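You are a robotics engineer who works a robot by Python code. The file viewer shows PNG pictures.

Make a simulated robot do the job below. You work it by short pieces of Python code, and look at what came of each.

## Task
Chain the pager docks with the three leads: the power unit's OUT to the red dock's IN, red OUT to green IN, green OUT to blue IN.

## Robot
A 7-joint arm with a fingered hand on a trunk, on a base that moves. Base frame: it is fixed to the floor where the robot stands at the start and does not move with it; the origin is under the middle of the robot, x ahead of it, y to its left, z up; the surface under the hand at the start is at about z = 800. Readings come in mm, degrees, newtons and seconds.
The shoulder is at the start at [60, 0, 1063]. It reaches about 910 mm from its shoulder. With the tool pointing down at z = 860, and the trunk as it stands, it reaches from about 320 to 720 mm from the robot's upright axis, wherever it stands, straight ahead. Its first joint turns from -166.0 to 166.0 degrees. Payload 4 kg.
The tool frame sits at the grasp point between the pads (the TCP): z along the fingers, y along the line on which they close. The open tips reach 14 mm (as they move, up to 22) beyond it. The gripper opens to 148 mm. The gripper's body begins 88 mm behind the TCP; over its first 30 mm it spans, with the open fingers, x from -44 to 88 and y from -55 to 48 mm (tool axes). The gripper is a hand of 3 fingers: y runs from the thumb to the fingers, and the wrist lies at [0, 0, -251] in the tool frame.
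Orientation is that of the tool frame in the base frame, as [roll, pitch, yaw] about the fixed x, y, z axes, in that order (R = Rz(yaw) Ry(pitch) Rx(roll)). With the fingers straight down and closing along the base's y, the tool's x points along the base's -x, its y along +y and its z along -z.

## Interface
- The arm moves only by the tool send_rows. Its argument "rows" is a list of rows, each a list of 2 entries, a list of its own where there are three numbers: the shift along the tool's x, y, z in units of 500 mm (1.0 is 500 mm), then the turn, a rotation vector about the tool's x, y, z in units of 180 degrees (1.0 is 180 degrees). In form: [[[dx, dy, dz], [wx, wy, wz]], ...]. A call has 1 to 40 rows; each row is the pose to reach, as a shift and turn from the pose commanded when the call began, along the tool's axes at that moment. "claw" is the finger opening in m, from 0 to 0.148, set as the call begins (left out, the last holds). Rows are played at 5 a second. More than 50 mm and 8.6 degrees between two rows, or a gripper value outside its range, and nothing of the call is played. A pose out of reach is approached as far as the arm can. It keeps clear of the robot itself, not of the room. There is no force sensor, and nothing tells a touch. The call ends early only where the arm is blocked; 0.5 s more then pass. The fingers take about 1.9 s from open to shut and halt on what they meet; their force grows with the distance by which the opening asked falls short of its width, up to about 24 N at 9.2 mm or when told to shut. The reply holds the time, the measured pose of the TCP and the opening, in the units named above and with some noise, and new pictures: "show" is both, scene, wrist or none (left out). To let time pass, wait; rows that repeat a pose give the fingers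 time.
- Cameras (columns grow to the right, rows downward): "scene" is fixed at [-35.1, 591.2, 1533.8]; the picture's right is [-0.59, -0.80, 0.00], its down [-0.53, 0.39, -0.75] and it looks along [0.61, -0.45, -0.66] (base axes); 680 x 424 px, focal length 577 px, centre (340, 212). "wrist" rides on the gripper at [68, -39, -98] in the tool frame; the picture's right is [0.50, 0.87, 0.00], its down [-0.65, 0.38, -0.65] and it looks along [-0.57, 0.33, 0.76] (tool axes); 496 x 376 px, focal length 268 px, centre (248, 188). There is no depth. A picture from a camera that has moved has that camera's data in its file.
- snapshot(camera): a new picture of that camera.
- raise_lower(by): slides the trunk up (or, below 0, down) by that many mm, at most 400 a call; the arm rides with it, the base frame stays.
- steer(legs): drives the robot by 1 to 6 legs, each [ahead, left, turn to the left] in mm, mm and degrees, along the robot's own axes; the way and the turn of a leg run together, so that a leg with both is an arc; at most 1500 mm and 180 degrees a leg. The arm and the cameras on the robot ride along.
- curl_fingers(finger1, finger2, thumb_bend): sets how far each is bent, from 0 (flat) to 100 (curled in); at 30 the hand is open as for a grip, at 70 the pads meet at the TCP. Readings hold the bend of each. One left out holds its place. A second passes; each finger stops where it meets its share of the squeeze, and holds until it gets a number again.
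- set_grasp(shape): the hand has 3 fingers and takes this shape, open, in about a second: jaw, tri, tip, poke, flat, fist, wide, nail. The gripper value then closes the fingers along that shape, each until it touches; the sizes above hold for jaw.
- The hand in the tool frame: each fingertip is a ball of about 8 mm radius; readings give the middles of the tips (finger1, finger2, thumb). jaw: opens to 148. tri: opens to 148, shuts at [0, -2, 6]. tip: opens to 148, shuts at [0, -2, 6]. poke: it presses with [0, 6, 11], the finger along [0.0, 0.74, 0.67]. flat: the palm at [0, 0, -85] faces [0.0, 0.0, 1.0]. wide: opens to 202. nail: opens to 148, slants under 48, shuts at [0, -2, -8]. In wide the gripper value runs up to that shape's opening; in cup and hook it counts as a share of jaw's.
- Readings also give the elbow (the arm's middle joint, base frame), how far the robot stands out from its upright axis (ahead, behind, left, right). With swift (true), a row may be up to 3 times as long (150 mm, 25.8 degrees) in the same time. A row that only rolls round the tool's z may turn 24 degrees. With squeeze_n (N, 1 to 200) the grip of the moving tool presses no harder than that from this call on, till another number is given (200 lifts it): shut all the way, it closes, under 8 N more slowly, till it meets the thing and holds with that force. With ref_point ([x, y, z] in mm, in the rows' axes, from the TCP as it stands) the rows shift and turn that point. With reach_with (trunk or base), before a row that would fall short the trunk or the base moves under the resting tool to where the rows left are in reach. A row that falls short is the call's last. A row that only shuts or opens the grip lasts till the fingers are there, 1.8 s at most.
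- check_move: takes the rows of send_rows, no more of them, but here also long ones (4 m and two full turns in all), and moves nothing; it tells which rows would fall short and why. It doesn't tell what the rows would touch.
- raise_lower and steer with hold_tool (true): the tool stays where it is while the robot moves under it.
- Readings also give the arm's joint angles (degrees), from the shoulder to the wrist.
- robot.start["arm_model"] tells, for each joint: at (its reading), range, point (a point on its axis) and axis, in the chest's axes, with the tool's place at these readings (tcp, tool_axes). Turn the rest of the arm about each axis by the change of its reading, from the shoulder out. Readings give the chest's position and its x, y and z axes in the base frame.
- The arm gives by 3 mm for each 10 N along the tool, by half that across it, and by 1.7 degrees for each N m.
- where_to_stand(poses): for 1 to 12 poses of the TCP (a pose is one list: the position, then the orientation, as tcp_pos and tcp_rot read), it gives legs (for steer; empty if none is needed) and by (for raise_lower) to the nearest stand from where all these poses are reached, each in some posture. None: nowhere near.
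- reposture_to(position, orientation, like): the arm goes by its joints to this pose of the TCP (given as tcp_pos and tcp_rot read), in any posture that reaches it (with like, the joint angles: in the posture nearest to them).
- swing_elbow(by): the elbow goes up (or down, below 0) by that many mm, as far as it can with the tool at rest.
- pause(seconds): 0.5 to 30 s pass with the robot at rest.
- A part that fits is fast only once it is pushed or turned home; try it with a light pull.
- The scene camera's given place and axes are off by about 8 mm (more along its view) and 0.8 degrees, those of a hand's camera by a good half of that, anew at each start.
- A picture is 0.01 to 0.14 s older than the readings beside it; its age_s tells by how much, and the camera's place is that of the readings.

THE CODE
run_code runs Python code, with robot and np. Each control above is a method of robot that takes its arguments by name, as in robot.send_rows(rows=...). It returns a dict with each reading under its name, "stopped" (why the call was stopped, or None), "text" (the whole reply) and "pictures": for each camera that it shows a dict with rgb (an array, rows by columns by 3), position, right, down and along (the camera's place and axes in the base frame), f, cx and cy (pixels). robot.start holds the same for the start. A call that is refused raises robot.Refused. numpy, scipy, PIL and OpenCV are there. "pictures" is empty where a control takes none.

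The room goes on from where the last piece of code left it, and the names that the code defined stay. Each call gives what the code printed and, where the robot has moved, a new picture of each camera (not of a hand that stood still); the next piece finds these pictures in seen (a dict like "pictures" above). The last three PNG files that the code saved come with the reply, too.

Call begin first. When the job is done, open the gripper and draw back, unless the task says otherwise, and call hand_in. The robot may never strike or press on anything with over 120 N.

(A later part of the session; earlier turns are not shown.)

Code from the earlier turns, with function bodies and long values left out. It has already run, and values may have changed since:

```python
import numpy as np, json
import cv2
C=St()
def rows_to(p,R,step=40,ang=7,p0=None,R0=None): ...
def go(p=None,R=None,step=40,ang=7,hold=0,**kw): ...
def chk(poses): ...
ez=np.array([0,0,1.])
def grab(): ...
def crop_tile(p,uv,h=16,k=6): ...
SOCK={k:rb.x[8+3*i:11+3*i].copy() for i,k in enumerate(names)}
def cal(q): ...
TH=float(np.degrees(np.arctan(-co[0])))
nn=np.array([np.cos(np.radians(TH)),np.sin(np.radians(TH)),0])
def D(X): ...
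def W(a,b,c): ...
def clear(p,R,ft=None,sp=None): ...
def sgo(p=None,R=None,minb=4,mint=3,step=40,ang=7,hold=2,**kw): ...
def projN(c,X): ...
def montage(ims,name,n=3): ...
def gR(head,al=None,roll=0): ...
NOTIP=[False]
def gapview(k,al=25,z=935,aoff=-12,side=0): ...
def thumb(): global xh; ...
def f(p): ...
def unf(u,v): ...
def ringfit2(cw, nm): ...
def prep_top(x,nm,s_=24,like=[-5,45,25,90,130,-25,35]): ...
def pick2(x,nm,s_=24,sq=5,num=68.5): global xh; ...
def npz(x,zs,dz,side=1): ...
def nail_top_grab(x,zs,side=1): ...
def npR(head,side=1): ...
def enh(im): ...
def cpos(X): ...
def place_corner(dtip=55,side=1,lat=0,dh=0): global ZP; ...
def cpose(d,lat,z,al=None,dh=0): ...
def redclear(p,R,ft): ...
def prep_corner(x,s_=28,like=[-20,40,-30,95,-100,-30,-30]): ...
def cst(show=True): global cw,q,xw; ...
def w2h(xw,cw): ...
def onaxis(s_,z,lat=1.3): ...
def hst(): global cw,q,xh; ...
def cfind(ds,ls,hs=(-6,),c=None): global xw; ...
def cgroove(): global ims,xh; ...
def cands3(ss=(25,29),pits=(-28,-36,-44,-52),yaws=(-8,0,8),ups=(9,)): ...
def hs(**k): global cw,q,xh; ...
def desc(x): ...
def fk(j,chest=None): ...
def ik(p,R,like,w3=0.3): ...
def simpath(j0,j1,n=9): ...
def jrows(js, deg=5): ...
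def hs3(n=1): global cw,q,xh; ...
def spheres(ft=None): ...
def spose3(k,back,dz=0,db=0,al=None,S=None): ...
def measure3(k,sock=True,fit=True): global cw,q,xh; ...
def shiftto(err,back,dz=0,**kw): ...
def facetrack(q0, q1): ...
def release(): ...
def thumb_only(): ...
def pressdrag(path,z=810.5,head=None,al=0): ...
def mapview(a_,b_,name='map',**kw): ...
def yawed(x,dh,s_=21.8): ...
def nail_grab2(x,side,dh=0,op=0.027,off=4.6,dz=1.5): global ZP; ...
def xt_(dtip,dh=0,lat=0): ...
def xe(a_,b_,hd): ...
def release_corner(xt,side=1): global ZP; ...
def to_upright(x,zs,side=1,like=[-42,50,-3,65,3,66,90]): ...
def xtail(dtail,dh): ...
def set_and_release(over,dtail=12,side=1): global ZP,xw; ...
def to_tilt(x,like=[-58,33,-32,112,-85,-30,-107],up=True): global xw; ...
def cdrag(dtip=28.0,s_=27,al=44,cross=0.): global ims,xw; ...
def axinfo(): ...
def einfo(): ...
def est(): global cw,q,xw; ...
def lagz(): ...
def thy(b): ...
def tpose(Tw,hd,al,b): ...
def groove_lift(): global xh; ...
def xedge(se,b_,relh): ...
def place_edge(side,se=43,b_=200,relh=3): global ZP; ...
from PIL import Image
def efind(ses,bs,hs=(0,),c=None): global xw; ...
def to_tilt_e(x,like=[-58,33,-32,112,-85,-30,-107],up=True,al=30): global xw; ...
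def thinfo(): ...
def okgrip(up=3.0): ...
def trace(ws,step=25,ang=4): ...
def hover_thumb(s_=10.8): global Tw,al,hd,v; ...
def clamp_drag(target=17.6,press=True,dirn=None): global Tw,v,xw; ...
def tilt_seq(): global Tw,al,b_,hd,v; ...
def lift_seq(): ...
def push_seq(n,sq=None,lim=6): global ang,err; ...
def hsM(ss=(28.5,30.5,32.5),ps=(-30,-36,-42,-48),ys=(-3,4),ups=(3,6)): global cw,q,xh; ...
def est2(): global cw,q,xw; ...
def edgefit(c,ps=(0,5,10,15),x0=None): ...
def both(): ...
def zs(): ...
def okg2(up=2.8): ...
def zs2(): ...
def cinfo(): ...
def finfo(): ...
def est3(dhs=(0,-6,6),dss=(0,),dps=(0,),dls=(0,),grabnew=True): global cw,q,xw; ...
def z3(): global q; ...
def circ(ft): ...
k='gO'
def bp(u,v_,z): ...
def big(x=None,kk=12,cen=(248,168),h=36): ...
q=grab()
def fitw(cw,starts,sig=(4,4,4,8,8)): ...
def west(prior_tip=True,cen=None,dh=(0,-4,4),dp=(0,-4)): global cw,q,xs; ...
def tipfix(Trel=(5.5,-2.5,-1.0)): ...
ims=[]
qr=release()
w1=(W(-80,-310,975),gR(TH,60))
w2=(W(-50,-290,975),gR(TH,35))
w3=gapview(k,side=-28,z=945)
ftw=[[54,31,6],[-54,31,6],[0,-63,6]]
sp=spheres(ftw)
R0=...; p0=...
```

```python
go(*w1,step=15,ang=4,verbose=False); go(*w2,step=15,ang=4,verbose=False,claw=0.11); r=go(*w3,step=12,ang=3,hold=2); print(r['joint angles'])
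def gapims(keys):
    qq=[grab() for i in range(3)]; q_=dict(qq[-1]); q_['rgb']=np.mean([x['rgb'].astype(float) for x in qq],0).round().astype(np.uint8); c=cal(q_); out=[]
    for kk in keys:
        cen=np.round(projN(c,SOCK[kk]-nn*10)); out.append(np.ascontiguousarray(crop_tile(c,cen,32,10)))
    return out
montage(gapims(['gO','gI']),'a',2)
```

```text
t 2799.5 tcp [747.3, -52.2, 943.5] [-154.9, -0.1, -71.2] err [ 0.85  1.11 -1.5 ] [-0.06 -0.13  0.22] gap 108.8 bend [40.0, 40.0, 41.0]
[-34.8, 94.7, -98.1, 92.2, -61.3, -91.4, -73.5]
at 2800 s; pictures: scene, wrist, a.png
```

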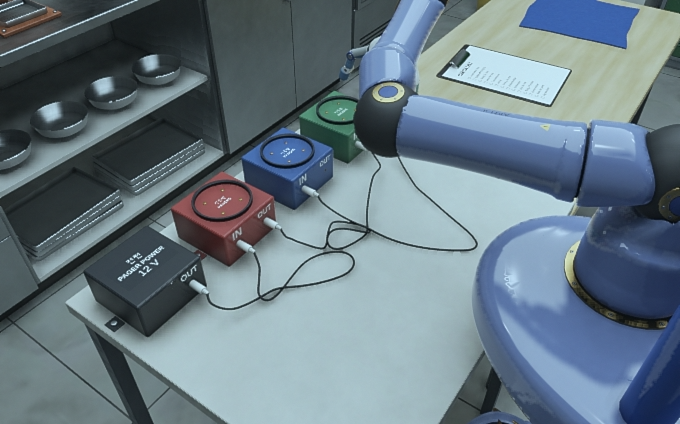

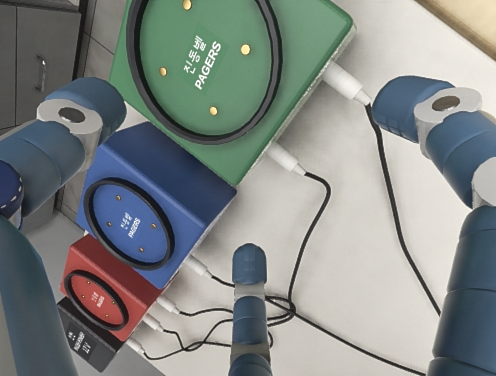

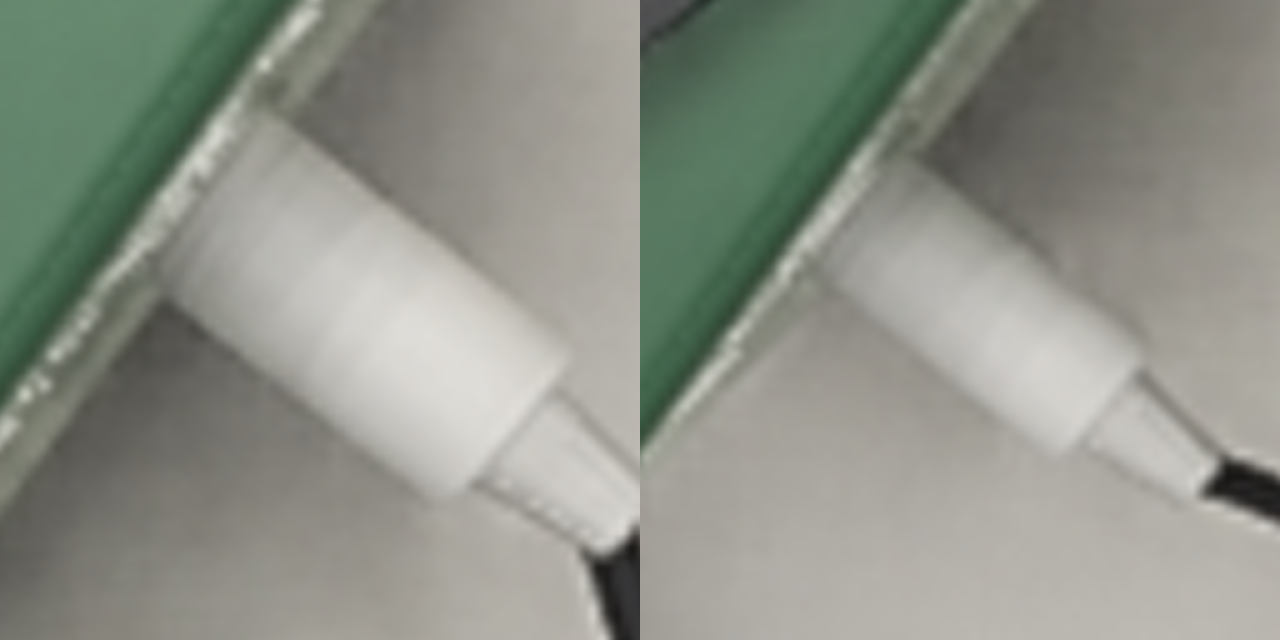

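```python
ims=[]
for keys,kk,side in ((['bI'],'bI',-50),(['rO','rI'],'rO',-25),(['pO'],'pO',-55)):
    w=gapview(kk,side=side,z=950); r=sgo(*w,step=20,hold=2,verbose=False,minb=20,mint=50); print(r['joint angles'],r['elbow'],r['stopped'])
    ims+=gapims(keys)
montage([cv2.resize(i,(480,480)) for i in ims],'a',4)
```

```text
[-68.4, 96.7, -100.1, 108.1, -65.8, -87.6, -55.8] [297.3, 296.9, 1115.7] None
[-82.9, 99.4, -101.5, 103.7, -68.3, -83.1, -37.0] [217.2, 326.9, 1107.1] None
[-91.9, 98.8, -103.3, 89.2, -74.8, -78.6, -13.9] [168.2, 334.1, 1110.1] None
at 2810 s; pictures: scene, wrist, a.png
```

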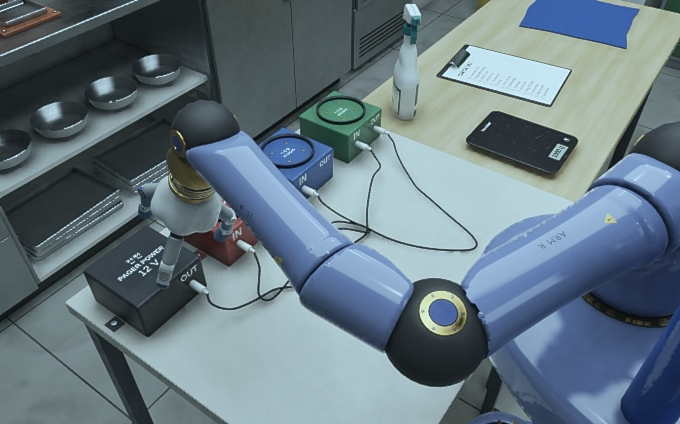

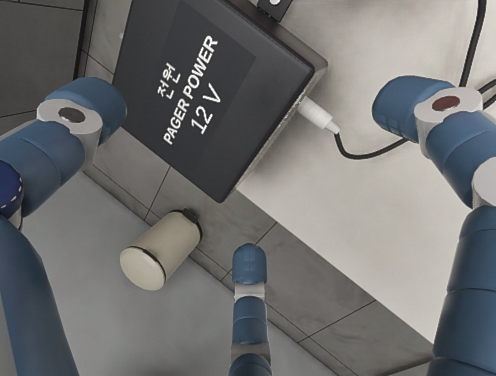

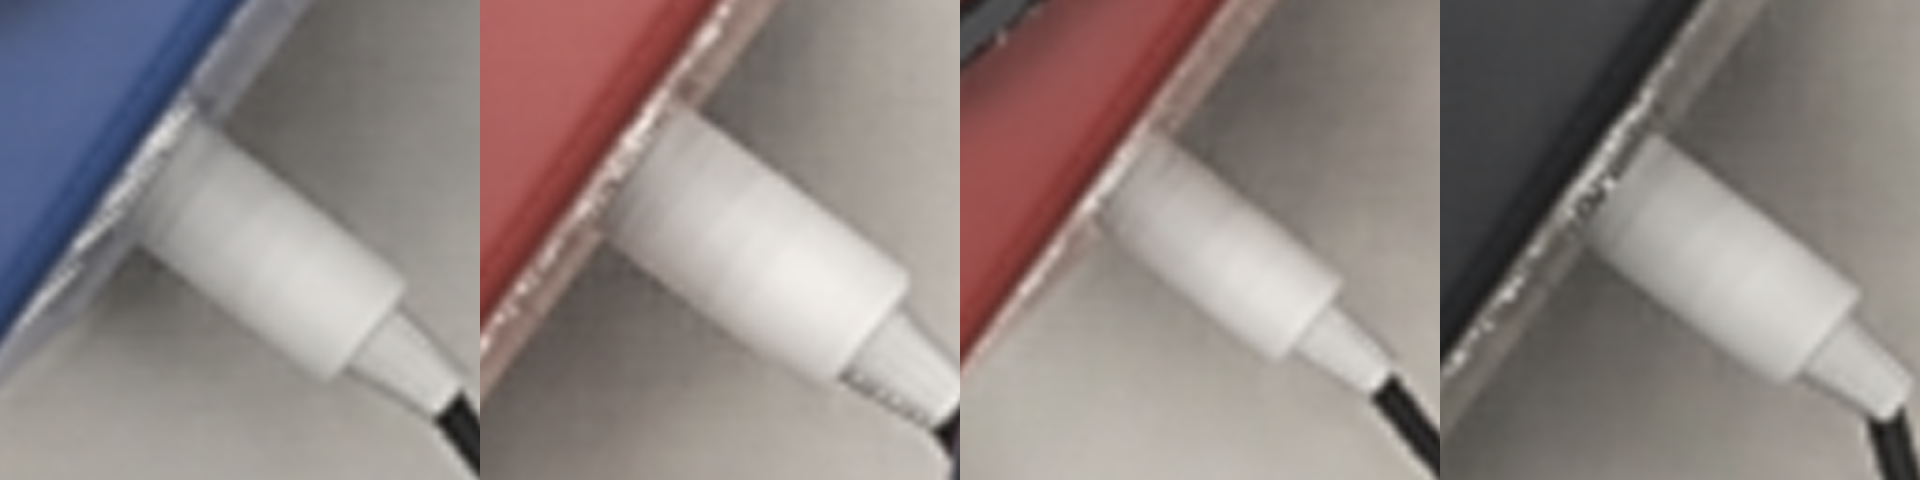

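```python
go(C.p+ez*110-nn*40,step=25,claw=0.148,verbose=False)
r=robot.swing_elbow(by=300); C.last=r; print(r['joint angles'],r['elbow'],r['stopped'])
r=go(W(-130,-120,1110),gR(TH,25),step=30,hold=2); print(r['joint angles'],r['elbow'],r['stopped'])
robot.pause(seconds=2)
s1=robot.snapshot(camera='scene')['pictures']['scene']['rgb']; s0=robot.start['pictures']['scene']['rgb']
Image.fromarray(np.vstack([cv2.resize(s0,None,fx=1.6,fy=1.6,interpolation=cv2.INTER_CUBIC),cv2.resize(s1,None,fx=1.6,fy=1.6,interpolation=cv2.INTER_CUBIC)])).save('a.png')
Image.fromarray(cv2.resize(s1[110:330,170:500],None,fx=4,fy=4,interpolation=cv2.INTER_CUBIC)).save('b.png')
```

```text
[-86.1, 37.3, -49.1, 92.7, -156.2, -39.8, 14.7] [184.2, 220.4, 1397.7] None
t 2816.4 tcp [577.3, 66.6, 1108.4] [-155.0, 0.1, -71.2] err [-0.22 -0.93 -1.6 ] [0.09 0.03 0.22] gap 147.9 bend [30.0, 30.0, 30.0]
[-87.7, 15.1, -90.9, 121.8, -142.3, -39.7, -44.4] [183.4, 85.3, 1466.1] None
at 2818 s; pictures: scene, wrist, a.png, b.png
```

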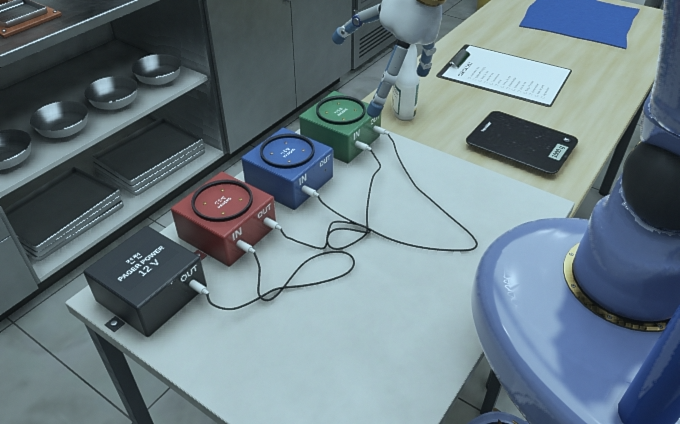

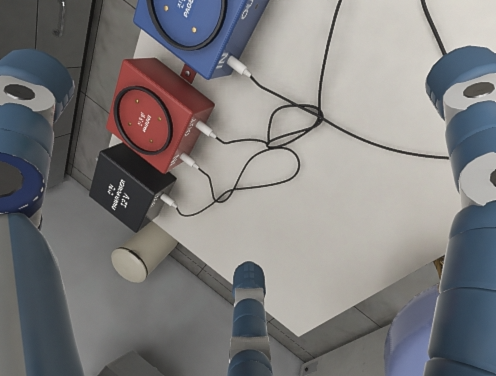

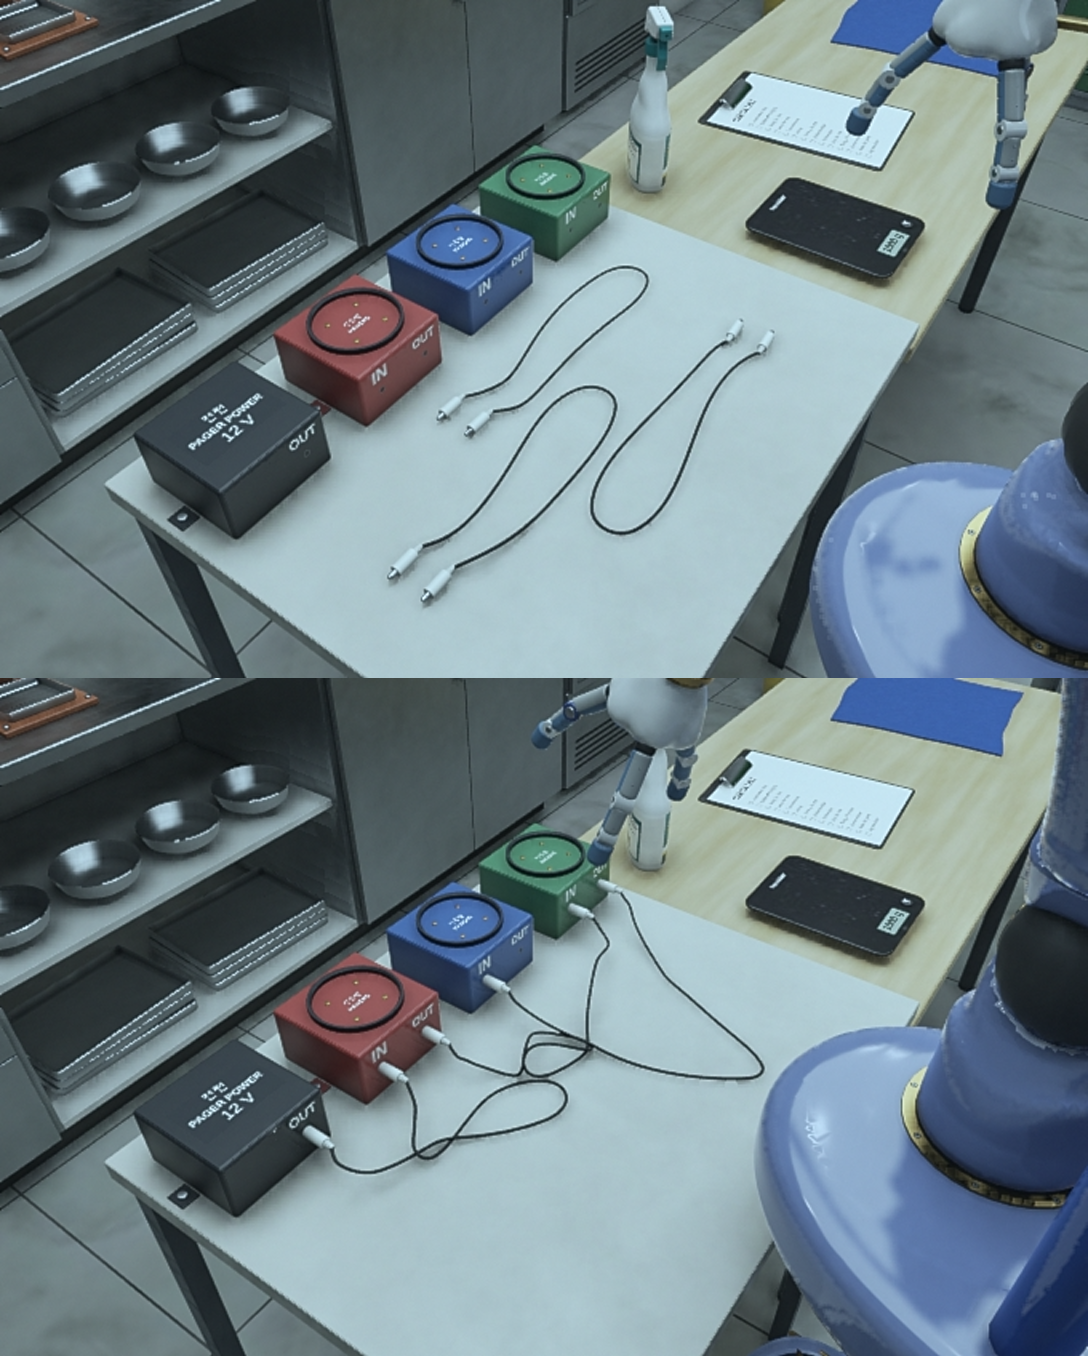

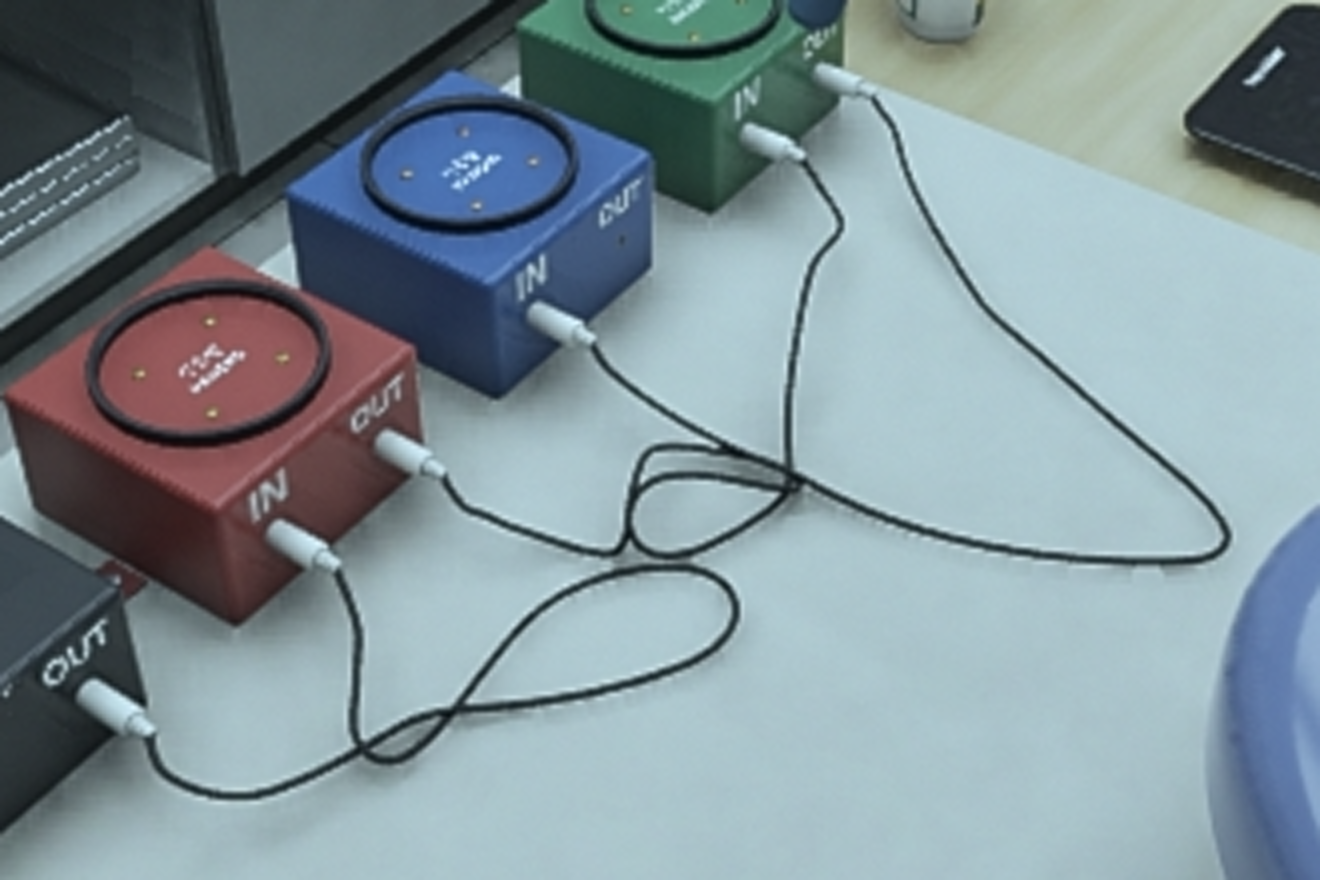

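Request:
hand_in()

```text
Handed in.
```

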